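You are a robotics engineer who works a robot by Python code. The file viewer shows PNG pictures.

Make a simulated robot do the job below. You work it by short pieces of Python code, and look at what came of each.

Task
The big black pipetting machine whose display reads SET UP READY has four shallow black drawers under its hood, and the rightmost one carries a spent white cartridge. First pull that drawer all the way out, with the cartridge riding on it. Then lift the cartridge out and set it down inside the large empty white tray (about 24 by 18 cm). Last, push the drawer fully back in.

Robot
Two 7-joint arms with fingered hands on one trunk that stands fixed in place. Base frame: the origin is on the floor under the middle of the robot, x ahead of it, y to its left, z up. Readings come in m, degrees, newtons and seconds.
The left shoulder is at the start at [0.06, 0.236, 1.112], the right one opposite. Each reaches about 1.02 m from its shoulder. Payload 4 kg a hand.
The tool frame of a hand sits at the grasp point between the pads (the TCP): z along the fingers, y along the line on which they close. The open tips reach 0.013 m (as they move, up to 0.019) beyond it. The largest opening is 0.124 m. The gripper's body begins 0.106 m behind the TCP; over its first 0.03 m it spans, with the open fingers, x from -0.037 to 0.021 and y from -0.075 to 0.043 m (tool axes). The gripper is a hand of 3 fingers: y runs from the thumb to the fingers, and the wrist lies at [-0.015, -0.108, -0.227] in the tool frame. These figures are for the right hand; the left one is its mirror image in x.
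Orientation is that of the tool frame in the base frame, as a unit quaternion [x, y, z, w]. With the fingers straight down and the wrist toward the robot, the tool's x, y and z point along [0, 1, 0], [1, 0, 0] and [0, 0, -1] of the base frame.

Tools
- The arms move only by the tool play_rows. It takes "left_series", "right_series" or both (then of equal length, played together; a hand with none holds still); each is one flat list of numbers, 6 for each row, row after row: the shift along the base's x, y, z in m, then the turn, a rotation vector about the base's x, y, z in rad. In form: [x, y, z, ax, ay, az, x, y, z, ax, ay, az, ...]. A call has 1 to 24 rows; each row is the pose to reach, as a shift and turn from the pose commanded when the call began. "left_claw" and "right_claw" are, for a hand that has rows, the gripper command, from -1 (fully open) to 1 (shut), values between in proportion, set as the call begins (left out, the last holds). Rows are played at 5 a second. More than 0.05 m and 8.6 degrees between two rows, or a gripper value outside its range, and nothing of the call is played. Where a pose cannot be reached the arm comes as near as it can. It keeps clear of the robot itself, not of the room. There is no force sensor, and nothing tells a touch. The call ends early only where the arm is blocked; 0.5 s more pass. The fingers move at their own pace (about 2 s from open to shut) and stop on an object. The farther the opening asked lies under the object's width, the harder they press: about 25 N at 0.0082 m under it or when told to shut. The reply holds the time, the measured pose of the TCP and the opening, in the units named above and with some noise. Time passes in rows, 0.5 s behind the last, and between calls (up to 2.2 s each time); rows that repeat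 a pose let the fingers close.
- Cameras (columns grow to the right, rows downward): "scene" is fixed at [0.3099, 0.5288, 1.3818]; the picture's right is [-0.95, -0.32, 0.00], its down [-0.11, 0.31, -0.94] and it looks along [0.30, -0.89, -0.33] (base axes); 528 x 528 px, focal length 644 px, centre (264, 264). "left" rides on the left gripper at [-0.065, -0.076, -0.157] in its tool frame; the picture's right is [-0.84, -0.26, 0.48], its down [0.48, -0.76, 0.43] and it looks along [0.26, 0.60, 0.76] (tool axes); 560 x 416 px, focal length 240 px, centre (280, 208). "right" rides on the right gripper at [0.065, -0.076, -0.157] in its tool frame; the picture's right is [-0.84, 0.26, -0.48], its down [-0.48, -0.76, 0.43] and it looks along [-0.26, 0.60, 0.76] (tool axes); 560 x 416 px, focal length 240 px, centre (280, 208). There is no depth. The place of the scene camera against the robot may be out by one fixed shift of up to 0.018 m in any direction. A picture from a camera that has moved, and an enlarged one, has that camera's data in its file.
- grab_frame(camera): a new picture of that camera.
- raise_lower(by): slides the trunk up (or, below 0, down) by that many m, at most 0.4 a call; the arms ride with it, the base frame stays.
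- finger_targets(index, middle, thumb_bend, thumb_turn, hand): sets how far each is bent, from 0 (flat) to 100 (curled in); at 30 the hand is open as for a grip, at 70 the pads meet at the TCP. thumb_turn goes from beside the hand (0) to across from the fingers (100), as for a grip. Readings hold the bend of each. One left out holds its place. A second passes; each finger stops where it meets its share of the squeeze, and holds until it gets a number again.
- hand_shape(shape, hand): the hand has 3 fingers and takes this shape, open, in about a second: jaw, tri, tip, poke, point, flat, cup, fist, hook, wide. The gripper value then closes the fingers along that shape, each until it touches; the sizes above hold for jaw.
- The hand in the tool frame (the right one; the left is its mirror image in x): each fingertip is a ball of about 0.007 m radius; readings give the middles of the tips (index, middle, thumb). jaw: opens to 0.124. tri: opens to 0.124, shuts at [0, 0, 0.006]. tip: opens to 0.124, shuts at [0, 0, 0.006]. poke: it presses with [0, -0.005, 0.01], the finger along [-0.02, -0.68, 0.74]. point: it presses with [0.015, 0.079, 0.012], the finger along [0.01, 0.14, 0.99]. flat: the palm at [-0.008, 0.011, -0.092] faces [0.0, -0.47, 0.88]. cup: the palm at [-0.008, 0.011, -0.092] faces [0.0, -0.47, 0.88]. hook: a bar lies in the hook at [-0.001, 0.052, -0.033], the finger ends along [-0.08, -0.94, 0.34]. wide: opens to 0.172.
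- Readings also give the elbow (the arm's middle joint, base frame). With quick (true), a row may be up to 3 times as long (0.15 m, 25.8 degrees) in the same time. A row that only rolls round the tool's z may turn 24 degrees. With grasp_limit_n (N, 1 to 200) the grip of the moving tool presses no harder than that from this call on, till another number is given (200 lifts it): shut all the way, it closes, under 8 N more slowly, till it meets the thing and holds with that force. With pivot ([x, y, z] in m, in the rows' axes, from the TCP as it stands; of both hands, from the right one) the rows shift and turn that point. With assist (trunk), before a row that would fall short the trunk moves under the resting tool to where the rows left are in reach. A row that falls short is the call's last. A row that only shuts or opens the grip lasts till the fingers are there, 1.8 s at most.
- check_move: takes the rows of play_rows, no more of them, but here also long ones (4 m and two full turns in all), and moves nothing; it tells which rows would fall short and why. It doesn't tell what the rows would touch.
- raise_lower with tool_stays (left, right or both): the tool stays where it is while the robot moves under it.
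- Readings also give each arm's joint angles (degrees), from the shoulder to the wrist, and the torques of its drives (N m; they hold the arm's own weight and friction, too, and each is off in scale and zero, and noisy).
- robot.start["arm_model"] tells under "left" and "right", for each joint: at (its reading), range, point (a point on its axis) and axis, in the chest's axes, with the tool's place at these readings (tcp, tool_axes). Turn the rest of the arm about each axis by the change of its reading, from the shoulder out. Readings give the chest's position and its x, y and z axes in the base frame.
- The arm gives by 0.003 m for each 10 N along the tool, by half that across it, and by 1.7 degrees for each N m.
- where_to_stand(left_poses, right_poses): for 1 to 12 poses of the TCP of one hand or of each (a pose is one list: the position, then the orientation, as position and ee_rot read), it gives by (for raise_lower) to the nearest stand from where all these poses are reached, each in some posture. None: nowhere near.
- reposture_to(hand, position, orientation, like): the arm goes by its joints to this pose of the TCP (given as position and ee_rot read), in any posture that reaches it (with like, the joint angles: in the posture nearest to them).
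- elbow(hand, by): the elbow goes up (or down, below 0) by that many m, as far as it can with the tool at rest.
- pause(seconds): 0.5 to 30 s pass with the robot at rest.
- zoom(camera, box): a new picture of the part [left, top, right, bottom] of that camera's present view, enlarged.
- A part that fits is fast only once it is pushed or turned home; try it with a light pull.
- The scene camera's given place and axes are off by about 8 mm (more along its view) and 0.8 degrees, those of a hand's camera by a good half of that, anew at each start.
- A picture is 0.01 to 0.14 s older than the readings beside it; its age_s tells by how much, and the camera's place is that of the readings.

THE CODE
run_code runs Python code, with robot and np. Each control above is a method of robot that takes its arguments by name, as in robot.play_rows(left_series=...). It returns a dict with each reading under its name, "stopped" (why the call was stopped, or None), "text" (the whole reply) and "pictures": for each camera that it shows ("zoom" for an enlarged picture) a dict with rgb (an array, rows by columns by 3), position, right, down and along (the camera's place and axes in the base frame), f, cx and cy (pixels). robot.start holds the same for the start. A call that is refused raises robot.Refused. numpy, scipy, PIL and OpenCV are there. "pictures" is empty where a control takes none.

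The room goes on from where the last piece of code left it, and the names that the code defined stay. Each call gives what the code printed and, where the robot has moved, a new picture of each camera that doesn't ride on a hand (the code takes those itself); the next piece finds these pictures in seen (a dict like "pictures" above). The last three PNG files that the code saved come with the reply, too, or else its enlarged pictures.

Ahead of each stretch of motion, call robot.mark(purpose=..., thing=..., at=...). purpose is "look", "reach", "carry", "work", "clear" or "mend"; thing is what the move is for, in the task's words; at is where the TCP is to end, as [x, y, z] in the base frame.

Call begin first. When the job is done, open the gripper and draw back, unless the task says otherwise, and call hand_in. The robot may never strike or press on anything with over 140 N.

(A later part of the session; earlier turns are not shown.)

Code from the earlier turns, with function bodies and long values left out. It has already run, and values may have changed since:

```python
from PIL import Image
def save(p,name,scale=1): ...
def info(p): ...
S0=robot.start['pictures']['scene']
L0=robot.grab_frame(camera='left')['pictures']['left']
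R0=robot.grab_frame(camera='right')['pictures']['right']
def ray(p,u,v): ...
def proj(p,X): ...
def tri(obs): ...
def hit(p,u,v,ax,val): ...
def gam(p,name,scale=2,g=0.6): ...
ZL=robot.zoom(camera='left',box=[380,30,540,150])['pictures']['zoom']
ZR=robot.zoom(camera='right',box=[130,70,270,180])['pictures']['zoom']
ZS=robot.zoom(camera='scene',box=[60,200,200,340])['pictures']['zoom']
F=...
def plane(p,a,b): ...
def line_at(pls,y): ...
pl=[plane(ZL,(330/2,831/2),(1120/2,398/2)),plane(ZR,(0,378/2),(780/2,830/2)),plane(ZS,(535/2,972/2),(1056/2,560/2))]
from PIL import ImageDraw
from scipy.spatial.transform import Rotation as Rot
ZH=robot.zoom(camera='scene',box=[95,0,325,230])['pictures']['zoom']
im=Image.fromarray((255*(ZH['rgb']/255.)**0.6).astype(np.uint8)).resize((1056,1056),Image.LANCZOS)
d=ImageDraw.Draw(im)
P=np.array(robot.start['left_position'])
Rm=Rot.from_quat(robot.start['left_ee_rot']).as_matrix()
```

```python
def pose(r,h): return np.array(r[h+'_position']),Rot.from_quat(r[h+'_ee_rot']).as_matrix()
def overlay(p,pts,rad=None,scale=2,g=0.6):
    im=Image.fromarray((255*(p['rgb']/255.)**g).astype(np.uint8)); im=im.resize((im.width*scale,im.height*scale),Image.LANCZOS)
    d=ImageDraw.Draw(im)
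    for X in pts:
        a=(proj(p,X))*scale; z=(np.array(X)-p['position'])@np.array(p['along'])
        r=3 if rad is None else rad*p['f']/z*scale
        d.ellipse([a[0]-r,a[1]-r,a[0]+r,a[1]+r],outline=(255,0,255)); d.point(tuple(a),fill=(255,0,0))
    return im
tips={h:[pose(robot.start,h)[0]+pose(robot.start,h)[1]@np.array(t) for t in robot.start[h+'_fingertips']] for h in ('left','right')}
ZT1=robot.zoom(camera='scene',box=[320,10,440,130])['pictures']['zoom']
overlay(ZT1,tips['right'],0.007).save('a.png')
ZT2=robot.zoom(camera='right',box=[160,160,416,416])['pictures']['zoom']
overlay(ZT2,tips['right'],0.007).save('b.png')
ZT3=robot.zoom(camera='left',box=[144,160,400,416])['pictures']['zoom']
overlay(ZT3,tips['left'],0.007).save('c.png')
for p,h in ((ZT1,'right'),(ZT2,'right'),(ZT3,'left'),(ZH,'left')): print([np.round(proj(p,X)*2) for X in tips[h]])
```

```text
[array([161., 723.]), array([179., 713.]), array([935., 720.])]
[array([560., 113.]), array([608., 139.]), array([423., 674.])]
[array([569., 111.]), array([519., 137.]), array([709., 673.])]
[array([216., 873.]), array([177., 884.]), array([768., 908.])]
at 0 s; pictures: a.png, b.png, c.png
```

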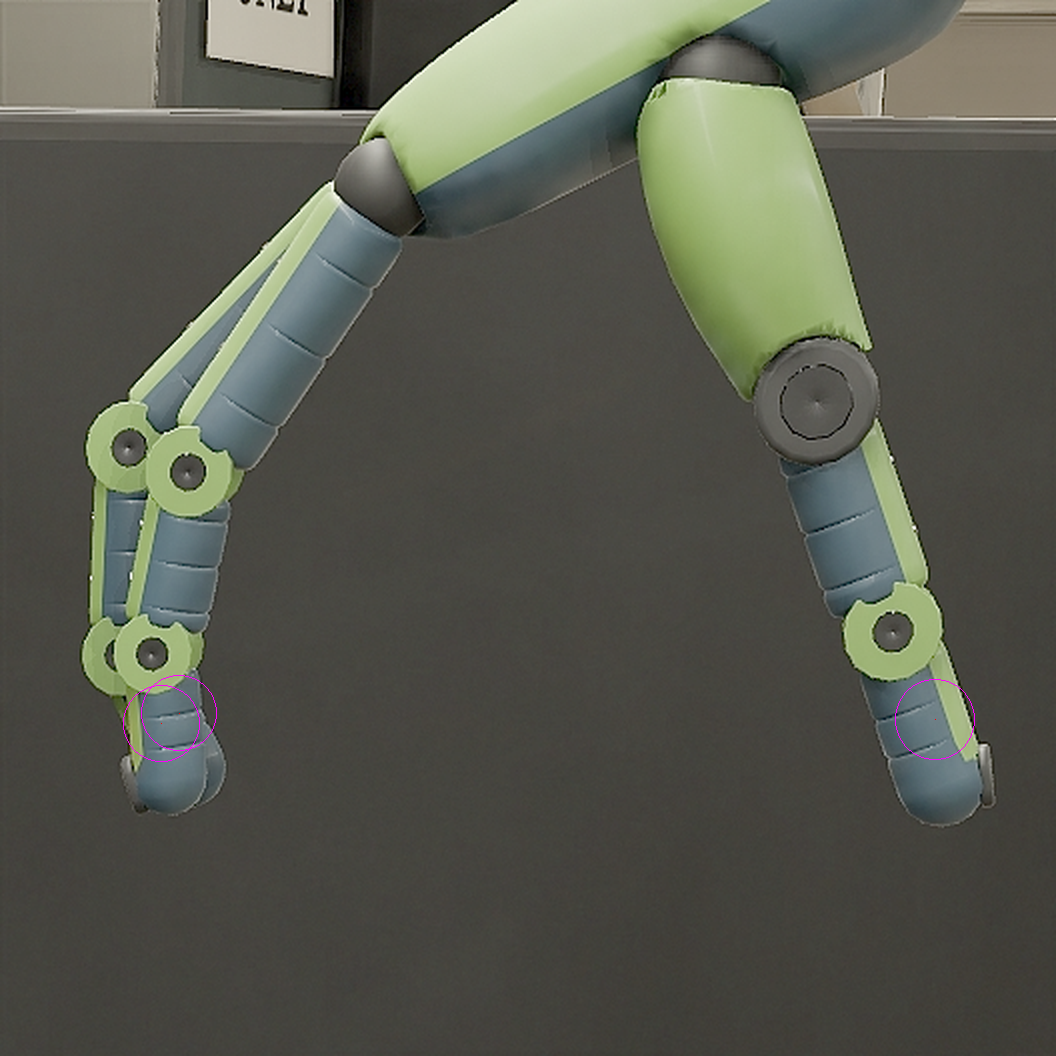

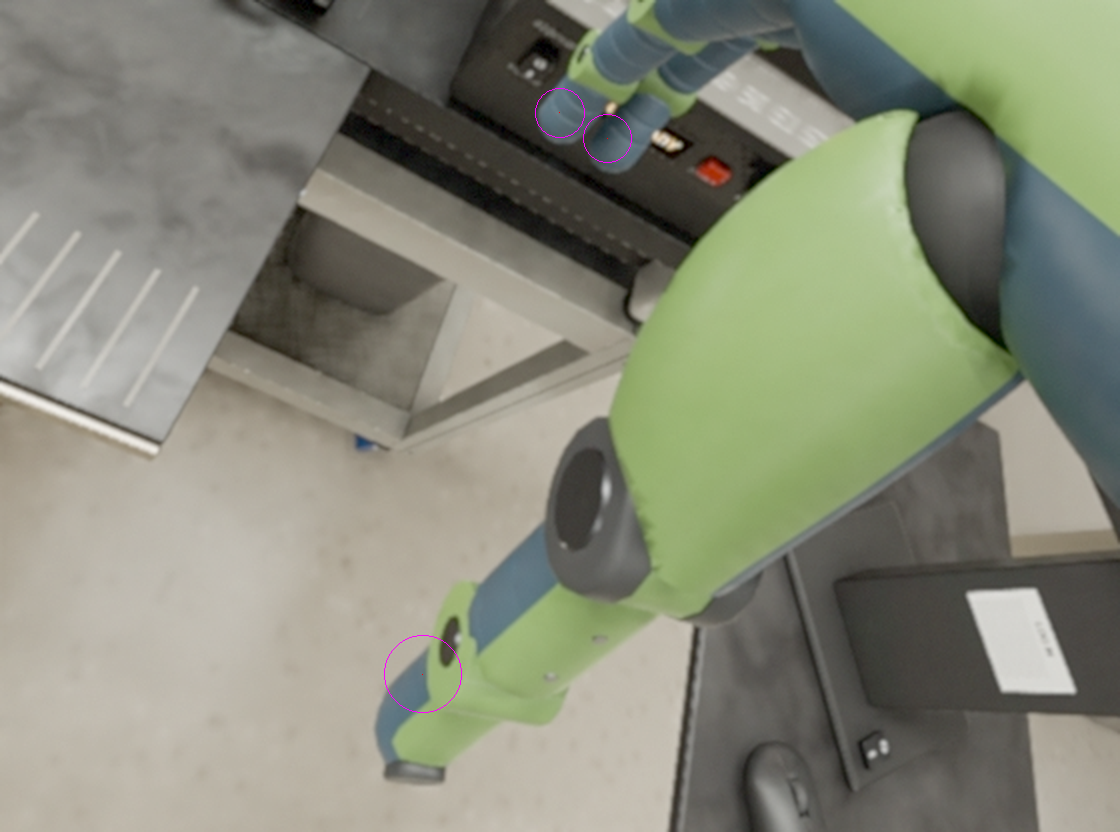

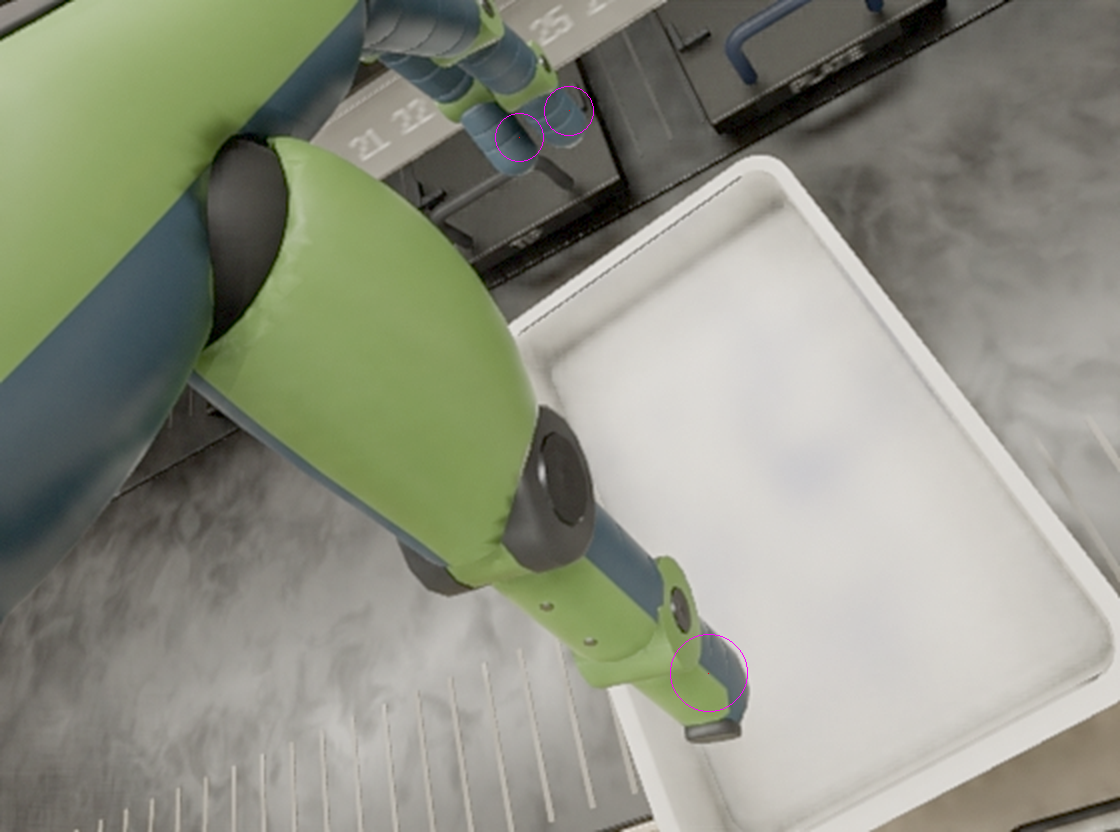

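```python
from scipy.optimize import least_squares
# obs: (cam, pic, toolR or None, name, u, v, sigma_px)
OBS=[]
RT={'scene':np.eye(3),'left':pose(robot.start,'left')[1],'right':pose(robot.start,'right')[1]}
def add(cam,p,name,u,v,s=1.0,Rt=None): OBS.append((cam,p,RT[cam] if Rt is None else Rt,name,u/2,v/2,s))
for k,v in F.items():
    s=4 if k.startswith('hc') else 1.5
    for cam,p,(a,b) in zip(('left','right','scene'),(ZL,ZR,ZS),v): add(cam,p,k,a,b,s)
add('left',L0,'trFR',670,417,2);add('scene',S0,'trFR',237,659,2);add('right',R0,'trFR',60,132,2)
add('left',L0,'trNR',902,735,3);add('scene',S0,'trNR',614,696,3)
add('right',R0,'bench',328,594,1);add('scene',S0,'bench',724,572,1.5)
add('right',R0,'o1',543,148,1);add('scene',S0,'o1',333,267,1)
add('right',R0,'o2',687,250,1);add('scene',S0,'o2',409,247,1)
add('right',R0,'mon',858,715,1);add('scene',S0,'mon',750,363,1)
add('left',L0,'bL',659,369,1);add('right',R0,'bL',145,142,1);add('scene',S0,'bL',149,683,1)
add('left',L0,'bR',738,324,1);add('right',R0,'bR',226,190,1);add('scene',S0,'bR',215,636,1)
FIX={}
for h in ('left','right'):
    for i in range(3): FIX[h+str(i)]=(tips[h][i],RT[h],i)
for i,(a,b) in enumerate([(171,780),(188,770),(936,782)]): add('scene',ZT1,'right%d'%i,a,b,3)
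for i,(a,b) in enumerate([(225,900),(186,916),(774,950)]): add('scene',ZH,'left%d'%i,a,b,3)
for i,(a,b) in enumerate([(562,118),(613,146),(412,728)]): add('right',ZT2,'right%d'%i,a,b,[2,2,6][i])
for i,(a,b) in enumerate([(560,124),(512,148),(712,695)]): add('left',ZT3,'left%d'%i,a,b,[2,2,6][i])
CI={'scene':0,'left':1,'right':2}
def corr(p,cam,Rt,c):
    q=dict(p);e=c[CI[cam]]
    dR=Rot.from_rotvec(Rt@e[3:]).as_matrix()
    q['position']=np.array(p['position'])+Rt@e[:3]
    for k in ('right','down','along'): q[k]=dR@np.array(p[k])
    return q
def ba(verbose=True):
    names=sorted({o[3] for o in OBS if o[3] not in FIX})
    X0=np.array([tri([(o[1],o[4],o[5]) for o in OBS if o[3]==n])[0] for n in names])
    def res(x):
        c=x[:18].reshape(3,6);to=x[18:24].reshape(2,3);X=dict(zip(names,x[24:].reshape(-1,3)))
        r=[]
        for cam,p,Rt,n,u,v,s in OBS:
            if n in FIX: P=FIX[n][0]+FIX[n][1]@to[int(FIX[n][2]==2)]
            else: P=X[n]
            r+=list((proj(corr(p,cam,Rt,c),P)-[u,v])/s)
        r+=list(c[0,:3]/0.009)+list(c[0,3:]/np.radians(0.5))
        for i in (1,2): r+=list(c[i,:3]/0.003)+list(c[i,3:]/np.radians(0.3))
        r+=list((to/[0.0005,0.002,0.003]).ravel())
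        return np.array(r)
    s=least_squares(res,np.r_[np.zeros(24),X0.ravel()],loss='soft_l1',x_scale=0.01)
    c=s.x[:18].reshape(3,6);X=dict(zip(names,s.x[24:].reshape(-1,3)))
    if verbose:
        print('cost',s.cost,len(s.fun));print(np.round(c[:,:3]*1000,1),np.round(np.degrees(c[:,3:]),2),np.round(s.x[18:24]*1000,1))
        for n in names: print(n,np.round(X[n],4))
    return c,X
C,X=ba()
cz=[corr(ZL,'left',RT['left'],C),corr(ZR,'right',RT['right'],C),corr(ZS,'scene',RT['scene'],C)]
pl=[plane(cz[0],(0,574/2),(918/2,1)),plane(cz[1],(130/2,0),(1120/2,630/2)),plane(cz[2],(0,445/2),(900/2,0))]
for y in (-0.25,-0.36,-0.45): print('hood low',line_at(pl,y),line_at([pl[0],pl[2]],y),line_at(pl[1:],y))
pl=[plane(cz[0],(0,307/2),(462/2,0)),plane(cz[1],(472/2,0),(1120/2,410/2)),plane(cz[2],(0,160/2),(400/2,0))]
for y in (-0.25,-0.36,-0.45): print('strip top',line_at(pl,y),line_at([pl[0],pl[2]],y),line_at(pl[1:],y))
pl=[plane(cz[0],(480/2,472/2),(730/2,320/2)),plane(cz[1],(430/2,388/2),(590/2,481/2)),plane(cz[2],(730/2,442/2),(810/2,392/2))]
for y in (-0.34,-0.36,-0.38): print('bar',line_at(pl,y),line_at([pl[0],pl[2]],y),line_at(pl[1:],y))
```

```text
cost 12.87663770797275 134
[[-2.5  4.7  7.9]
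 [-1.6  0.5 -2.1]
 [-0.7  5.2  4.7]] [[-0.19  0.15  0.16]
 [ 0.04 -0.26  0.57]
 [-0.21  0.09 -0.04]] [ 0.  -0.4 -0.6  0.  -1.   0.4]
bL [ 0.7898 -0.1099  1.0176]
bR [ 0.7896 -0.1903  1.0178]
bench [ 0.4789 -0.4783  1.0021]
cFL [ 0.8405 -0.299   1.0581]
cFR [ 0.8406 -0.4242  1.0584]
drFL [ 0.7748 -0.2886  1.0172]
drFR [ 0.7749 -0.4343  1.0175]
hcL [ 0.7874 -0.3237  1.0579]
hcR [ 0.789  -0.3981  1.0564]
hfootL [ 0.7891 -0.3213  1.0177]
hfootR [ 0.7891 -0.4016  1.0176]
mon [ 0.5572 -1.0489  1.0633]
o1 [ 0.8169 -0.4486  1.2431]
o2 [ 0.8179 -0.6057  1.2439]
trFR [ 0.7164 -0.0999  1.0514]
trNR [ 0.4808 -0.1278  1.0507]
hood low [ 0.739  -0.25    1.1625] [ 0.7377 -0.25    1.1631] [ 0.7424 -0.25    1.1606]
hood low [ 0.7387 -0.36    1.1628] [ 0.7369 -0.36    1.1636] [ 0.7432 -0.36    1.1602]
hood low [ 0.7384 -0.45    1.1631] [ 0.7362 -0.45    1.164 ] [ 0.744  -0.45    1.1599]
strip top [ 0.76   -0.25    1.1937] [ 0.7618 -0.25    1.1931] [ 0.7566 -0.25    1.1953]
strip top [ 0.7655 -0.36    1.1913] [ 0.7621 -0.36    1.1924] [ 0.7718 -0.36    1.1883]
strip top [ 0.77   -0.45    1.1893] [ 0.7624 -0.45    1.1919] [ 0.7843 -0.45    1.1826]
bar [ 0.7882 -0.34    1.0601] [ 0.7876 -0.34    1.0604] [ 0.7902 -0.34    1.0585]
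bar [ 0.7892 -0.36    1.0594] [ 0.7883 -0.36    1.0598] [ 0.7924 -0.36    1.057 ]
bar [ 0.7903 -0.38    1.0587] [ 0.789  -0.38    1.0592] [ 0.7946 -0.38    1.0554]
at 0 s; pictures: none, as the robot has not moved
```

```python
R_down=np.array([[0,1,0],[1,0,0],[0,0,-1.]]).T
def Rp(th,yaw=0): return Rot.from_euler('z',yaw,degrees=True).as_matrix()@Rot.from_euler('y',-th,degrees=True).as_matrix()@R_down
print(np.round(Rp(45),3))
BAR=np.array([0.789,-0.3615,1.059]); HB=np.array([0,0.057,-0.026])
def hookpose(bar,th,yaw=0): R=Rp(th,yaw); return np.array(bar)-R@HB,R
CMD={h:pose(robot.start,h) for h in ('left','right')}
def rows_to(h,poses):
    P0,R0_=CMD[h];out=[]
    for P,R in poses: out+=list(np.array(P)-P0)+list(Rot.from_matrix(R@R0_.T).as_rotvec())
    return [float(v) for v in out]
seq=[hookpose(BAR+[-0.09,0,0.04],50),hookpose(BAR+[0.015,0,0.04],50),hookpose(BAR+[0.015,0,0],42),hookpose(BAR+[-0.1,0,0],42),hookpose(BAR+[-0.2,0,0],42),hookpose(BAR+[-0.25,0,0],42),hookpose(BAR+[-0.29,0,0],42),
 ([0.66,-0.3615,1.13],Rp(0)),([0.66,-0.3615,1.04],Rp(0)),([0.64,-0.3615,1.13],Rp(0)),([0.6,-0.02,1.13],Rp(0)),([0.6,-0.02,1.03],Rp(0))]
r=robot.check_move(right_series=rows_to('right',seq));print(r['text'])
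r=robot.check_move(left_series=rows_to('left',[([0.56,0.2,1.37],Rp(0))]));print(r['text'])
print(robot.where_to_stand(right_poses=[list(map(float,P))+list(map(float,Rot.from_matrix(R).as_quat())) for P,R in seq])['text'])
```

```text
[[ 0.     0.707  0.707]
 [ 1.     0.     0.   ]
 [ 0.     0.707 -0.707]]
right hand would fall short: row 6, 7, 8, 11, 12 (row 6: joint 4 at its end (1 is at the shoulder); short by 0.039 m and 0.0 degrees; the last pose is in reach with the trunk moved by 0.1 m; with assist the robot looks for a place from which the rows are in reach)
right fingertips at the last pose, as now bent (base frame): [[0.668, -0.01, 1.025], [0.668, -0.027, 1.025], [0.53, -0.018, 1.028]]
every row is in reach
left fingertips at the last pose, as now bent (base frame): [[0.627, 0.194, 1.366], [0.627, 0.211, 1.366], [0.489, 0.202, 1.369]]
by: None
at 0 s; pictures: scene
```

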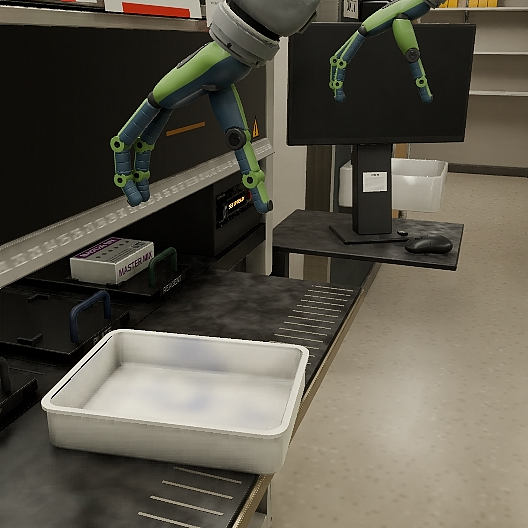

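```python
AM=robot.start['arm_model']
def fk(h,q,chest=np.array([0.001,-0.0006,1.1115]),pts=False):
    m=AM[h];R=np.eye(3);t=np.zeros(3);J=[];Pn=[]
    for i in range(7):
        p=np.array(m['point'][i]);a=np.array(m['axis'][i]);a=a/np.linalg.norm(a)
        Pn.append(R@p+t+chest);J.append(R@a)
        Ri=Rot.from_rotvec(a*np.radians(q[i]-m['at'][i])).as_matrix()
        t=t+R@(p-Ri@p);R=R@Ri
    P=R@np.array(m['tcp'])+t+chest;Rt=R@np.array(m['tool_axes']).T
    return (P,Rt,np.array(Pn),np.array(J)) if pts else (P,Rt)
def ik(h,P,R,q0,dz=0,w=0.002):
    rg=np.array(AM[h]['range']);ch=np.array([0.001,-0.0006,1.1115+dz])
    def f(q):
        p,r=fk(h,q,ch);return np.r_[(p-P)*100,Rot.from_matrix(r@R.T).as_rotvec()*30,w*(q-q0)]
    s=least_squares(f,np.clip(q0,rg[:,0]+0.1,rg[:,1]-0.1),bounds=(rg[:,0],rg[:,1]))
    return s.x,np.linalg.norm(s.fun[:3])/100,np.degrees(np.linalg.norm(s.fun[3:6])/30)
for dz in (0,0.11):
    q=np.array(AM['right']['at']);print('dz',dz)
    for P,R in seq:
        q,e,a=ik('right',np.array(P),R,q,dz);pn=fk('right',q,np.array([0,0,1.1115+dz]),True)[2]
        print(np.round(P,3),np.round(q),round(e,4),round(a,1),'elbow',np.round(pn[3],2),'wrist',np.round(pn[5],2))
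```

```text
dz 0
[ 0.682 -0.362  1.039] [ 31.  24.  13. 128. -21. -59. -15.] 0.0 0.0 elbow [ 0.23 -0.44  1.41] wrist [ 0.44 -0.38  1.1 ]
[ 0.787 -0.362  1.039] [ 26.  34.  13. 110. -18. -50. -16.] 0.0 0.0 elbow [ 0.29 -0.44  1.37] wrist [ 0.54 -0.38  1.1 ]
[ 0.779 -0.362  1.002] [ 25.  34.  12. 110. -15. -42. -18.] 0.0 0.0 elbow [ 0.29 -0.43  1.37] wrist [ 0.55 -0.38  1.1 ]
[ 0.664 -0.362  1.002] [ 30.  24.  11. 130. -19. -53. -16.] 0.0 0.0 elbow [ 0.23 -0.44  1.41] wrist [ 0.43 -0.38  1.1 ]
[ 0.564 -0.362  1.002] [ 35.  16.   8. 145. -25. -61. -14.] 0.0 0.0 elbow [ 0.18 -0.44  1.43] wrist [ 0.33 -0.38  1.1 ]
[ 0.514 -0.362  1.002] [ 20.  13. -13. 147. -36. -62.  -5.] 0.0228 2.6 elbow [ 0.17 -0.41  1.45] wrist [ 0.3 -0.4  1.1]
[ 0.474 -0.362  1.002] [-12.  17. -56. 147. -49. -70.   9.] 0.0441 5.7 elbow [ 0.2  -0.37  1.46] wrist [ 0.28 -0.43  1.1 ]
[ 0.66  -0.362  1.13 ] [-15.  15. -25.  97. -10.  30.  -7.] 0.0 0.0 elbow [ 0.2  -0.34  1.47] wrist [ 0.55 -0.38  1.36]
[ 0.66  -0.362  1.04 ] [ -9.  20. -23. 104.  -7.  17. -10.] 0.0 0.0 elbow [ 0.23 -0.35  1.46] wrist [ 0.55 -0.38  1.27]
[ 0.64  -0.362  1.13 ] [-15.  12. -24. 101. -13.  29.  -5.] 0.0 0.0 elbow [ 0.18 -0.35  1.48] wrist [ 0.53 -0.38  1.36]
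[ 0.6  -0.02  1.13] [-63.  28. -40. 104. -29.  32.  46.] 0.0 0.0 elbow [ 0.18 -0.18  1.49] wrist [ 0.49 -0.03  1.36]
[ 0.6  -0.02  1.03] [-63.  37. -44. 111. -30.  17.  51.] 0.0 0.0 elbow [ 0.2  -0.13  1.47] wrist [ 0.49 -0.03  1.26]
dz 0.11
[ 0.682 -0.362  1.039] [ 38.  40.  15. 125. -26. -69. -22.] 0.0 0.0 elbow [ 0.29 -0.49  1.43] wrist [ 0.44 -0.38  1.1 ]
[ 0.787 -0.362  1.039] [ 33.  47.  17. 107. -23. -58. -21.] 0.0 0.0 elbow [ 0.33 -0.47  1.39] wrist [ 0.54 -0.38  1.1 ]
[ 0.779 -0.362  1.002] [ 32.  48.  15. 107. -19. -51. -22.] 0.0 0.0 elbow [ 0.34 -0.47  1.39] wrist [ 0.55 -0.38  1.1 ]
[ 0.664 -0.362  1.002] [ 37.  40.  14. 126. -23. -63. -23.] 0.0 0.0 elbow [ 0.29 -0.49  1.43] wrist [ 0.43 -0.38  1.1 ]
[ 0.564 -0.362  1.002] [ 43.  36.  11. 141. -30. -74. -24.] 0.0 0.0 elbow [ 0.26 -0.5   1.44] wrist [ 0.33 -0.38  1.1 ]
[ 0.514 -0.362  1.002] [ 45.  35.   7. 147. -35. -79. -25.] 0.0025 0.2 elbow [ 0.25 -0.51  1.44] wrist [ 0.28 -0.38  1.1 ]
[ 0.474 -0.362  1.002] [ 32.  37. -15. 147. -43. -88. -15.] 0.0247 2.7 elbow [ 0.28 -0.48  1.45] wrist [ 0.26 -0.4   1.08]
[ 0.66  -0.362  1.13 ] [  4.  21.  -8. 105. -26.  16.   6.] 0.0 0.0 elbow [ 0.23 -0.37  1.55] wrist [ 0.55 -0.38  1.36]
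[ 0.66  -0.362  1.04 ] [  3.  29. -14. 108. -27.   3.   7.] 0.0 0.0 elbow [ 0.28 -0.37  1.53] wrist [ 0.55 -0.38  1.27]
[ 0.64  -0.362  1.13 ] [  2.  18. -11. 109. -25.  14.   5.] 0.0 0.0 elbow [ 0.22 -0.37  1.56] wrist [ 0.53 -0.38  1.36]
[ 0.6  -0.02  1.13] [-65.  39. -47. 112. -22.  14.  45.] 0.0 0.0 elbow [ 0.2  -0.11  1.58] wrist [ 0.49 -0.03  1.36]
[ 0.6  -0.02  1.03] [-62.  51. -47. 115. -19.   1.  48.] 0.0 0.0 elbow [ 0.24 -0.06  1.53] wrist [ 0.49 -0.03  1.26]
at 0 s; pictures: none, as the robot has not moved
```

```python
pre=[hookpose(BAR+[-0.09,0,0.04],50),hookpose(BAR+[0.015,0,0.04],50),hookpose(BAR+[0.015,0,0],42),hookpose(BAR+[-0.05,0,0],42)]
for th in (30,20,10,0):
    s=pre+[hookpose(BAR+[-D,0,0],th) for D in (0.16,0.2,0.22,0.24,0.26,0.28,0.30)]
    print(th,robot.check_move(right_series=rows_to('right',s))['text'].split('\n')[0])
s=pre+[hookpose(BAR+[-0.2,0,0],20),([0.66,-0.3615,1.13],Rp(0)),([0.66,-0.3615,1.04],Rp(0)),([0.64,-0.3615,1.13],Rp(0)),([0.6,-0.15,1.13],Rp(0)),([0.6,-0.02,1.13],Rp(0)),([0.6,-0.02,1.03],Rp(0))]
print(robot.check_move(right_series=rows_to('right',s))['text'])
print(robot.check_move(right_series=rows_to('right',s),left_series=rows_to('left',[([0.56,0.2,1.37],Rp(0))]*len(s)))['text'])
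```

```text
30 right hand would fall short: row 8, 9, 10, 11 (row 8: joint 4 at its end (1 is at the shoulder); short by 0.012 m and 0.0 degrees; the last pose is in reach with the trunk moved by -0.15 m; with assist the robot looks for a place from which the rows are in reach)
20 right hand would fall short: row 10, 11 (row 10: joint 4 at its end (1 is at the shoulder); short by 0.022 m and 0.0 degrees; the last pose is in reach with the trunk moved by -0.1 m; with assist the robot looks for a place from which the rows are in reach)
10 every row is in reach
0 every row is in reach
right hand would fall short: row 10, 11 (row 10: the arm would meet the other arm; short by 0.108 m and 0.0 degrees; the last pose is in reach with the trunk moved by 0.1 m; with assist the robot looks for a place from which the rows are in reach)
right fingertips at the last pose, as now bent (base frame): [[0.668, -0.01, 1.025], [0.668, -0.027, 1.025], [0.53, -0.018, 1.028]]
every row is in reach
left fingertips at the last pose, as now bent (base frame): [[0.627, 0.194, 1.366], [0.627, 0.211, 1.366], [0.489, 0.202, 1.369]]
right fingertips at the last pose, as now bent (base frame): [[0.668, -0.01, 1.025], [0.668, -0.027, 1.025], [0.53, -0.018, 1.028]]
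at 0 s; pictures: scene
```

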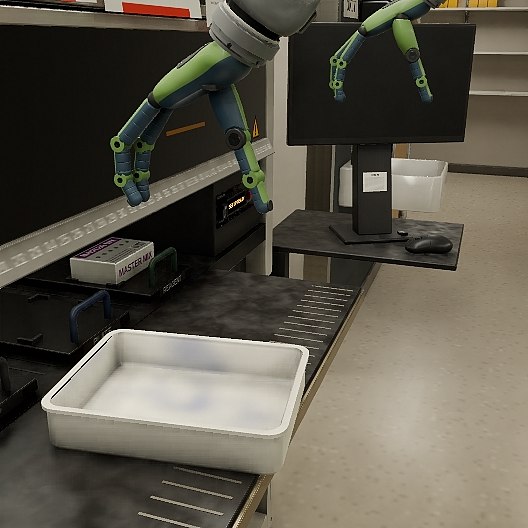

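```python
robot.mark(purpose='reach',thing='handle of the rightmost drawer',at=[0.779,-0.3615,1.002])
r=robot.hand_shape(shape='hook',hand='right');print(r['text'])
def grid(p,P,Rm,name,x=0.0,tipsT=None,yr=(-0.14,0.121),zr=(-0.22,0.021)):
    im=Image.fromarray((255*(p['rgb']/255.)**0.6).astype(np.uint8));im=im.resize((im.width*2,im.height*2),Image.LANCZOS)
    d=ImageDraw.Draw(im)
    for y in np.arange(*yr,0.02):
        a=proj(p,P+Rm@[x,y,zr[1]])*2;b=proj(p,P+Rm@[x,y,zr[0]])*2;d.line([*a,*b],fill=(255,0,0) if abs(y)<1e-6 else (255,255,0));d.text(tuple(a),'%.2f'%y)
    for z in np.arange(*zr,0.02):
        a=proj(p,P+Rm@[x,yr[1],z])*2;b=proj(p,P+Rm@[x,yr[0],z])*2;d.line([*a,*b],fill=(255,0,0) if abs(z)<1e-6 else (255,255,0));d.text(tuple(a),'%.2f'%z)
    for t in tipsT or []:
        a=proj(p,P+Rm@t)*2;d.ellipse([a[0]-4,a[1]-4,a[0]+4,a[1]+4],fill=(255,0,255))
    im.save(name)
Zk=corr(robot.zoom(camera='scene',box=[315,0,435,120])['pictures']['zoom'],'scene',np.eye(3),C)
grid(Zk,*pose(r,'right'),'k.png',x=0.008,tipsT=r['right_fingertips'],yr=(-0.08,0.101))
Rk=robot.grab_frame(camera='right')['pictures']['right'];gam(Rk,'rk.png')
```

```text
t: 1.6
left_position: [0.5797, -0.0565, 1.2378]
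left_ee_rot: [0.707, 0.707, 0.0, -0.001]
left_finger_gap: 0.1233
left_shape: jaw
left_bend: [30.0, 30.0, 30.0, 98.0]
left_fingertips: [[-0.0081, 0.0687, 0.0059], [0.0088, 0.0691, 0.005], [-0.0003, -0.0689, 0.0021]]
left_joint angles: [-42.4, 24.6, 0.5, 88.2, -46.0, 58.4, 58.1]
left_joint torques: [-5.39, -15.56, 3.43, -8.78, -0.46, -0.47, 0.03]
left_elbow: [0.206, 0.2262, 1.4835]
right_position: [0.4726, -0.5313, 1.308]
right_ee_rot: [0.707, 0.707, 0.001, -0.001]
right_finger_gap: 0.0398
right_shape: hook
right_bend: [56.0, 48.0, 100.0, 14.0]
right_fingertips: [[0.0077, 0.0386, -0.0173], [-0.0108, 0.0463, -0.007], [0.0587, 0.0708, -0.0483]]
right_joint angles: [22.9, -8.8, -2.2, 88.5, 0.1, 58.9, -31.9]
right_joint torques: [-2.33, -10.93, 3.52, -8.38, 0.52, -0.59, 0.12]
right_elbow: [0.0387, -0.3639, 1.4899]
trunk travel left (down, up): [-0.475, 0.115]
chest position: [0.0011, -0.0006, 1.1115]
chest axes: [[1.0, 0.0, -0.0013], [0.0, 1.0, 0.001], [0.0013, -0.001, 1.0]]
at 2 s; pictures: scene, k.png, rk.png
```

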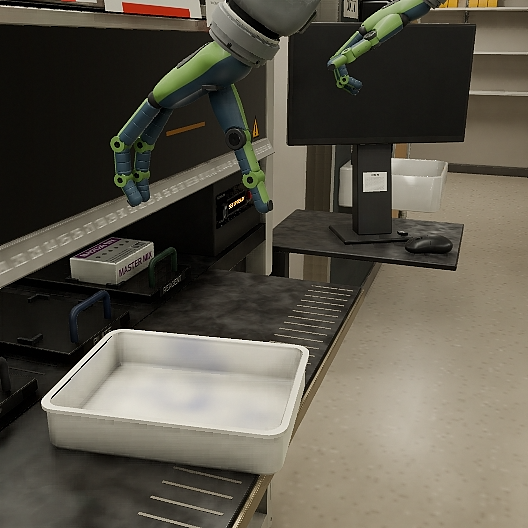

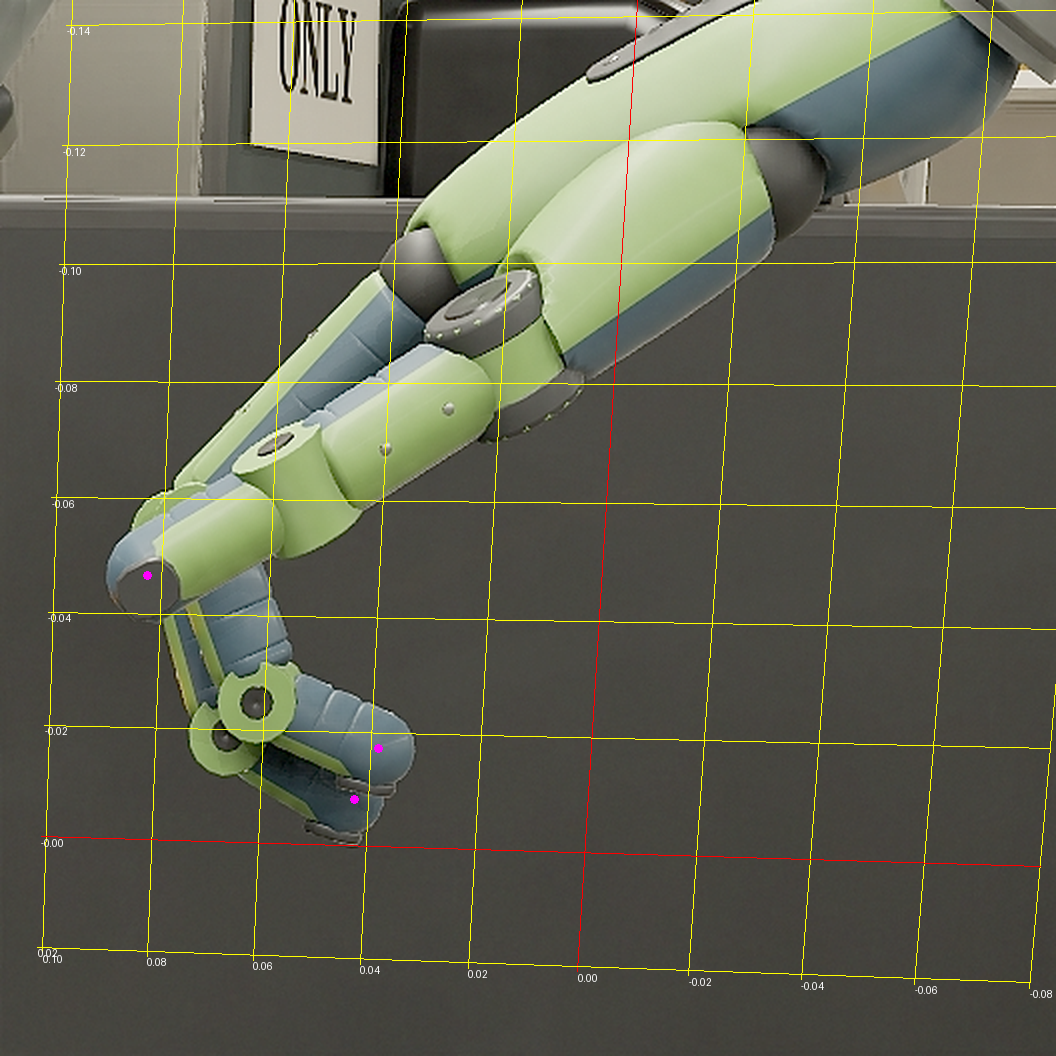

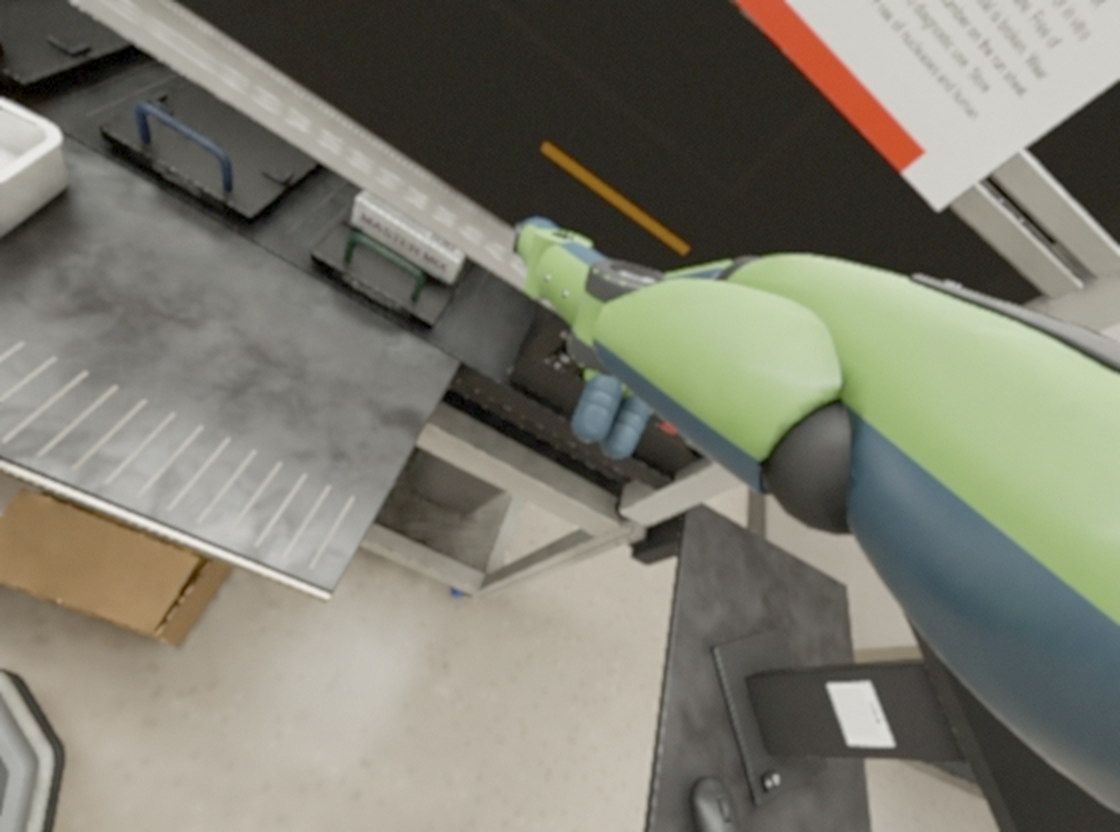

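```python
from scipy.spatial.transform import Slerp
from scipy.interpolate import PchipInterpolator
HB=np.array([0,0.052,-0.0335])
CMD={'left':(np.array([0.5798,-0.0566,1.2378]),Rp(0)),'right':(np.array([0.4727,-0.5314,1.3082]),Rp(0))}
def path(h,wps,n,off=np.zeros(3),ramp=0.25,wr=0.2):
    W=[CMD[h]]+[(np.array(P,float),R) for P,R in wps]
    pts=np.array([P+R@off for P,R in W]);Rs=Rot.from_matrix(np.array([R for P,R in W]))
    seg=[max(np.linalg.norm(pts[i+1]-pts[i]),wr*(Rs[i+1]*Rs[i].inv()).magnitude(),1e-5) for i in range(len(W)-1)]
    s=np.r_[0,np.cumsum(seg)]/sum(seg)
    fp=PchipInterpolator(s,pts);rv=(Rs*Rs[0].inv()).as_rotvec();fr=PchipInterpolator(s,rv)
    t=(np.arange(n)+0.5)/n;v=np.minimum(1,np.minimum(t,1-t)/ramp+0.15);u=np.cumsum(v)/v.sum()
    out=[]
    for x in u:
        R=(Rot.from_rotvec(fr(x))*Rs[0]).as_matrix();out.append((fp(x)-R@off,R))
    return out
def steps(h,ps):
    W=[CMD[h]]+ps
    return max(np.linalg.norm(W[i+1][0]-W[i][0]) for i in range(len(ps))),max(np.degrees(Rot.from_matrix(W[i+1][1]@W[i][1].T).magnitude()) for i in range(len(ps)))
LOG=[]
def play(right=None,left=None,**kw):
    a=dict(kw)
    if right: a['right_series']=rows_to('right',right)
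    if left: a['left_series']=rows_to('left',left)
    r=robot.play_rows(**a)
    for h,ps in (('right',right),('left',left)):
        if ps:
            CMD[h]=ps[-1];P,R=pose(r,h)
            print(h,'err mm',np.round((P-CMD[h][0])*1000,1),'deg',np.round(np.degrees(Rot.from_matrix(R@CMD[h][1].T).as_rotvec()),2))
    print('stopped',r['stopped'],'t',r['t'])
    for k in ('position','finger_gap','bend','fingertips','joint angles','joint torques'): print(k,r['right_'+k])
    print('chest',r['chest position'])
    LOG.append(r);return r
pr=path('right',[hookpose(BAR+[-0.10,0,0.042],50)],14,off=HB)
plf=path('left',[([0.56,0.2,1.37],Rp(0))],14)
print(steps('right',pr),steps('left',plf))
chk=robot.check_move(right_series=rows_to('right',pr),left_series=rows_to('left',plf))['text'];print(chk)
if chk.startswith('every'):
    robot.mark(purpose='reach',thing='handle of the rightmost drawer',at=[float(v) for v in hookpose(BAR,44)[0]])
    r=play(right=pr,left=plf)
    R1=robot.grab_frame(camera='right')['pictures']['right'];RT1=pose(r,'right')[1];gam(R1,'R1.png')
    L1=robot.grab_frame(camera='left')['pictures']['left'];LT1=pose(r,'left')[1];gam(L1,'L1.png')
```

```text
(np.float64(0.03351821031542142), np.float64(4.35865504358656)) (np.float64(0.025221882322204073), np.float64(0.0))
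every row is in reach
left fingertips at the last pose, as now bent (base frame): [[0.628, 0.194, 1.366], [0.628, 0.211, 1.366], [0.49, 0.202, 1.369]]
right fingertips at the last pose, as now bent (base frame): [[0.693, -0.353, 1.081], [0.705, -0.371, 1.08], [0.689, -0.302, 1.125]]
right err mm [-0.3  1.5 -0. ] deg [-0.08 -0.01 -0.22]
left err mm [-1.1  2.1  1. ] deg [-0.08  0.08  0.  ]
stopped None t 6.7
position [0.6809, -0.36, 1.0396]
finger_gap 0.0398
bend [57.0, 51.0, 100.0, 14.0]
fingertips [[0.0077, 0.0386, -0.0173], [-0.0112, 0.0421, -0.0082], [0.0587, 0.0708, -0.0483]]
joint angles [-26.2, 35.2, -54.4, 129.4, 158.8, 70.9, -164.1]
joint torques [-6.39, -14.18, -1.97, -4.47, 0.31, 0.99, 0.15]
chest [0.002, -0.0004, 1.1132]
at 7 s; pictures: scene, R1.png, L1.png
```

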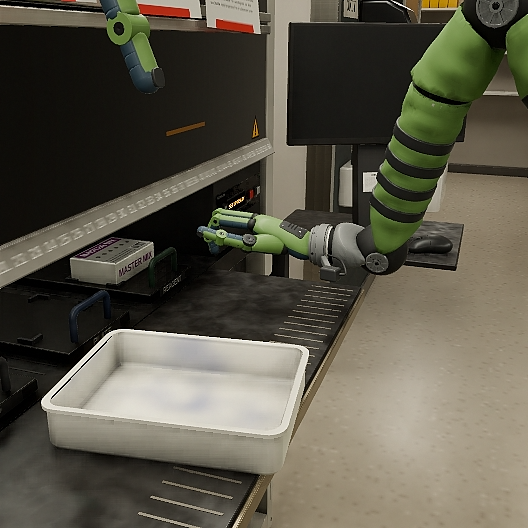

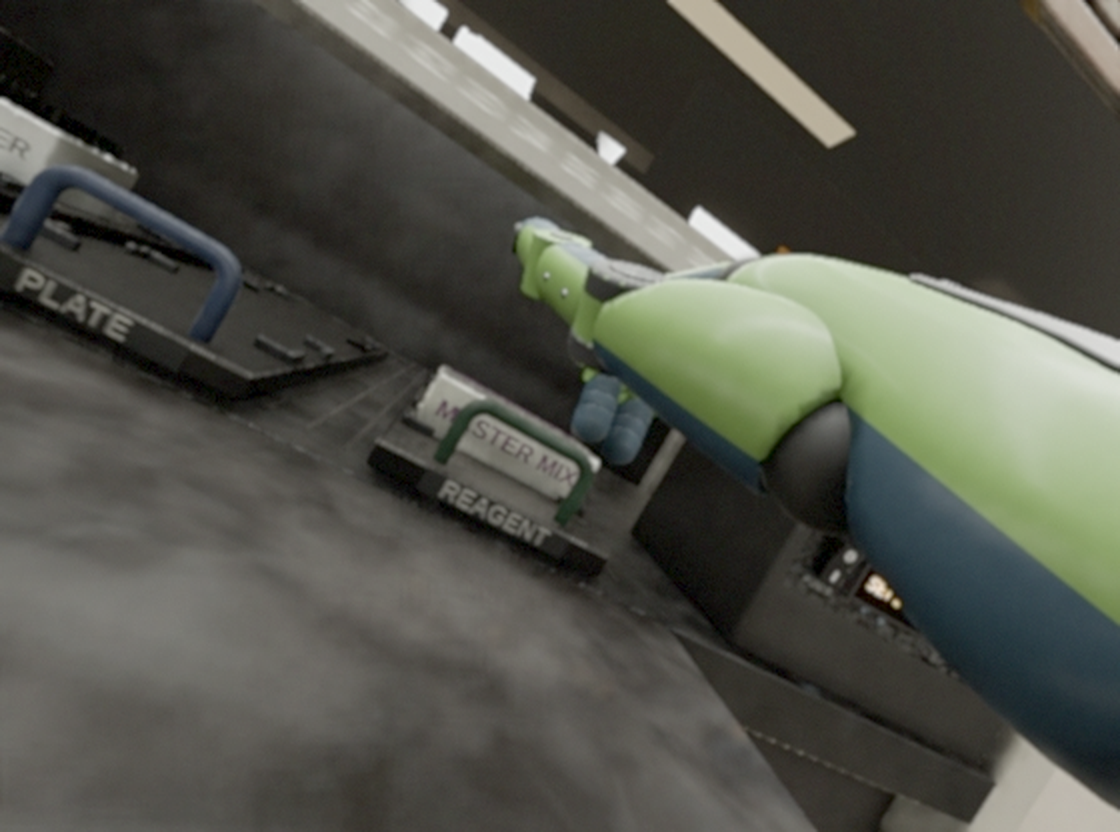

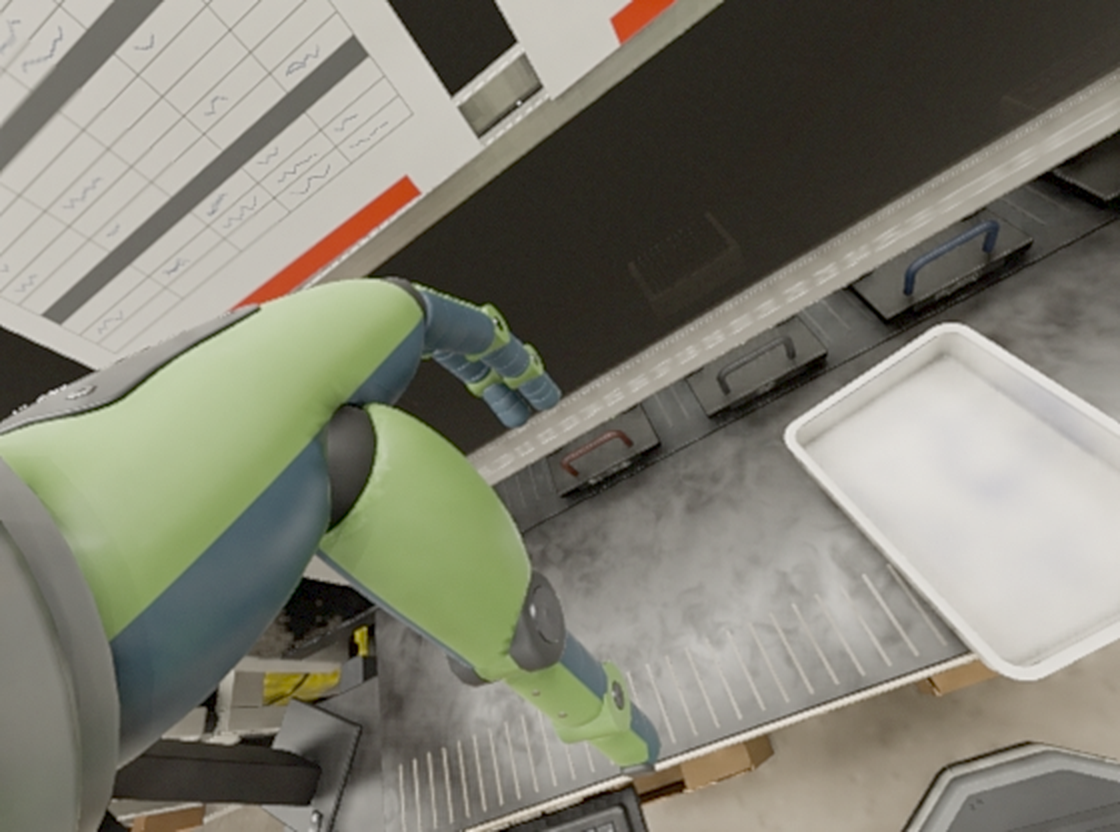

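```python
ZR1=robot.zoom(camera='right',box=[170,160,330,300])['pictures']['zoom'];gam(ZR1,'a.png')
ZR1b=robot.zoom(camera='right',box=[140,0,380,160])['pictures']['zoom'];gam(ZR1b,'b.png')
Zs1=corr(robot.zoom(camera='scene',box=[190,140,420,370])['pictures']['zoom'],'scene',np.eye(3),C)
grid(Zs1,*pose(r,'right'),'c.png',x=0.0,tipsT=r['right_fingertips'],yr=(-0.16,0.101),zr=(-0.28,0.021))
```

```text
at 7 s; pictures: a.png, b.png, c.png
```

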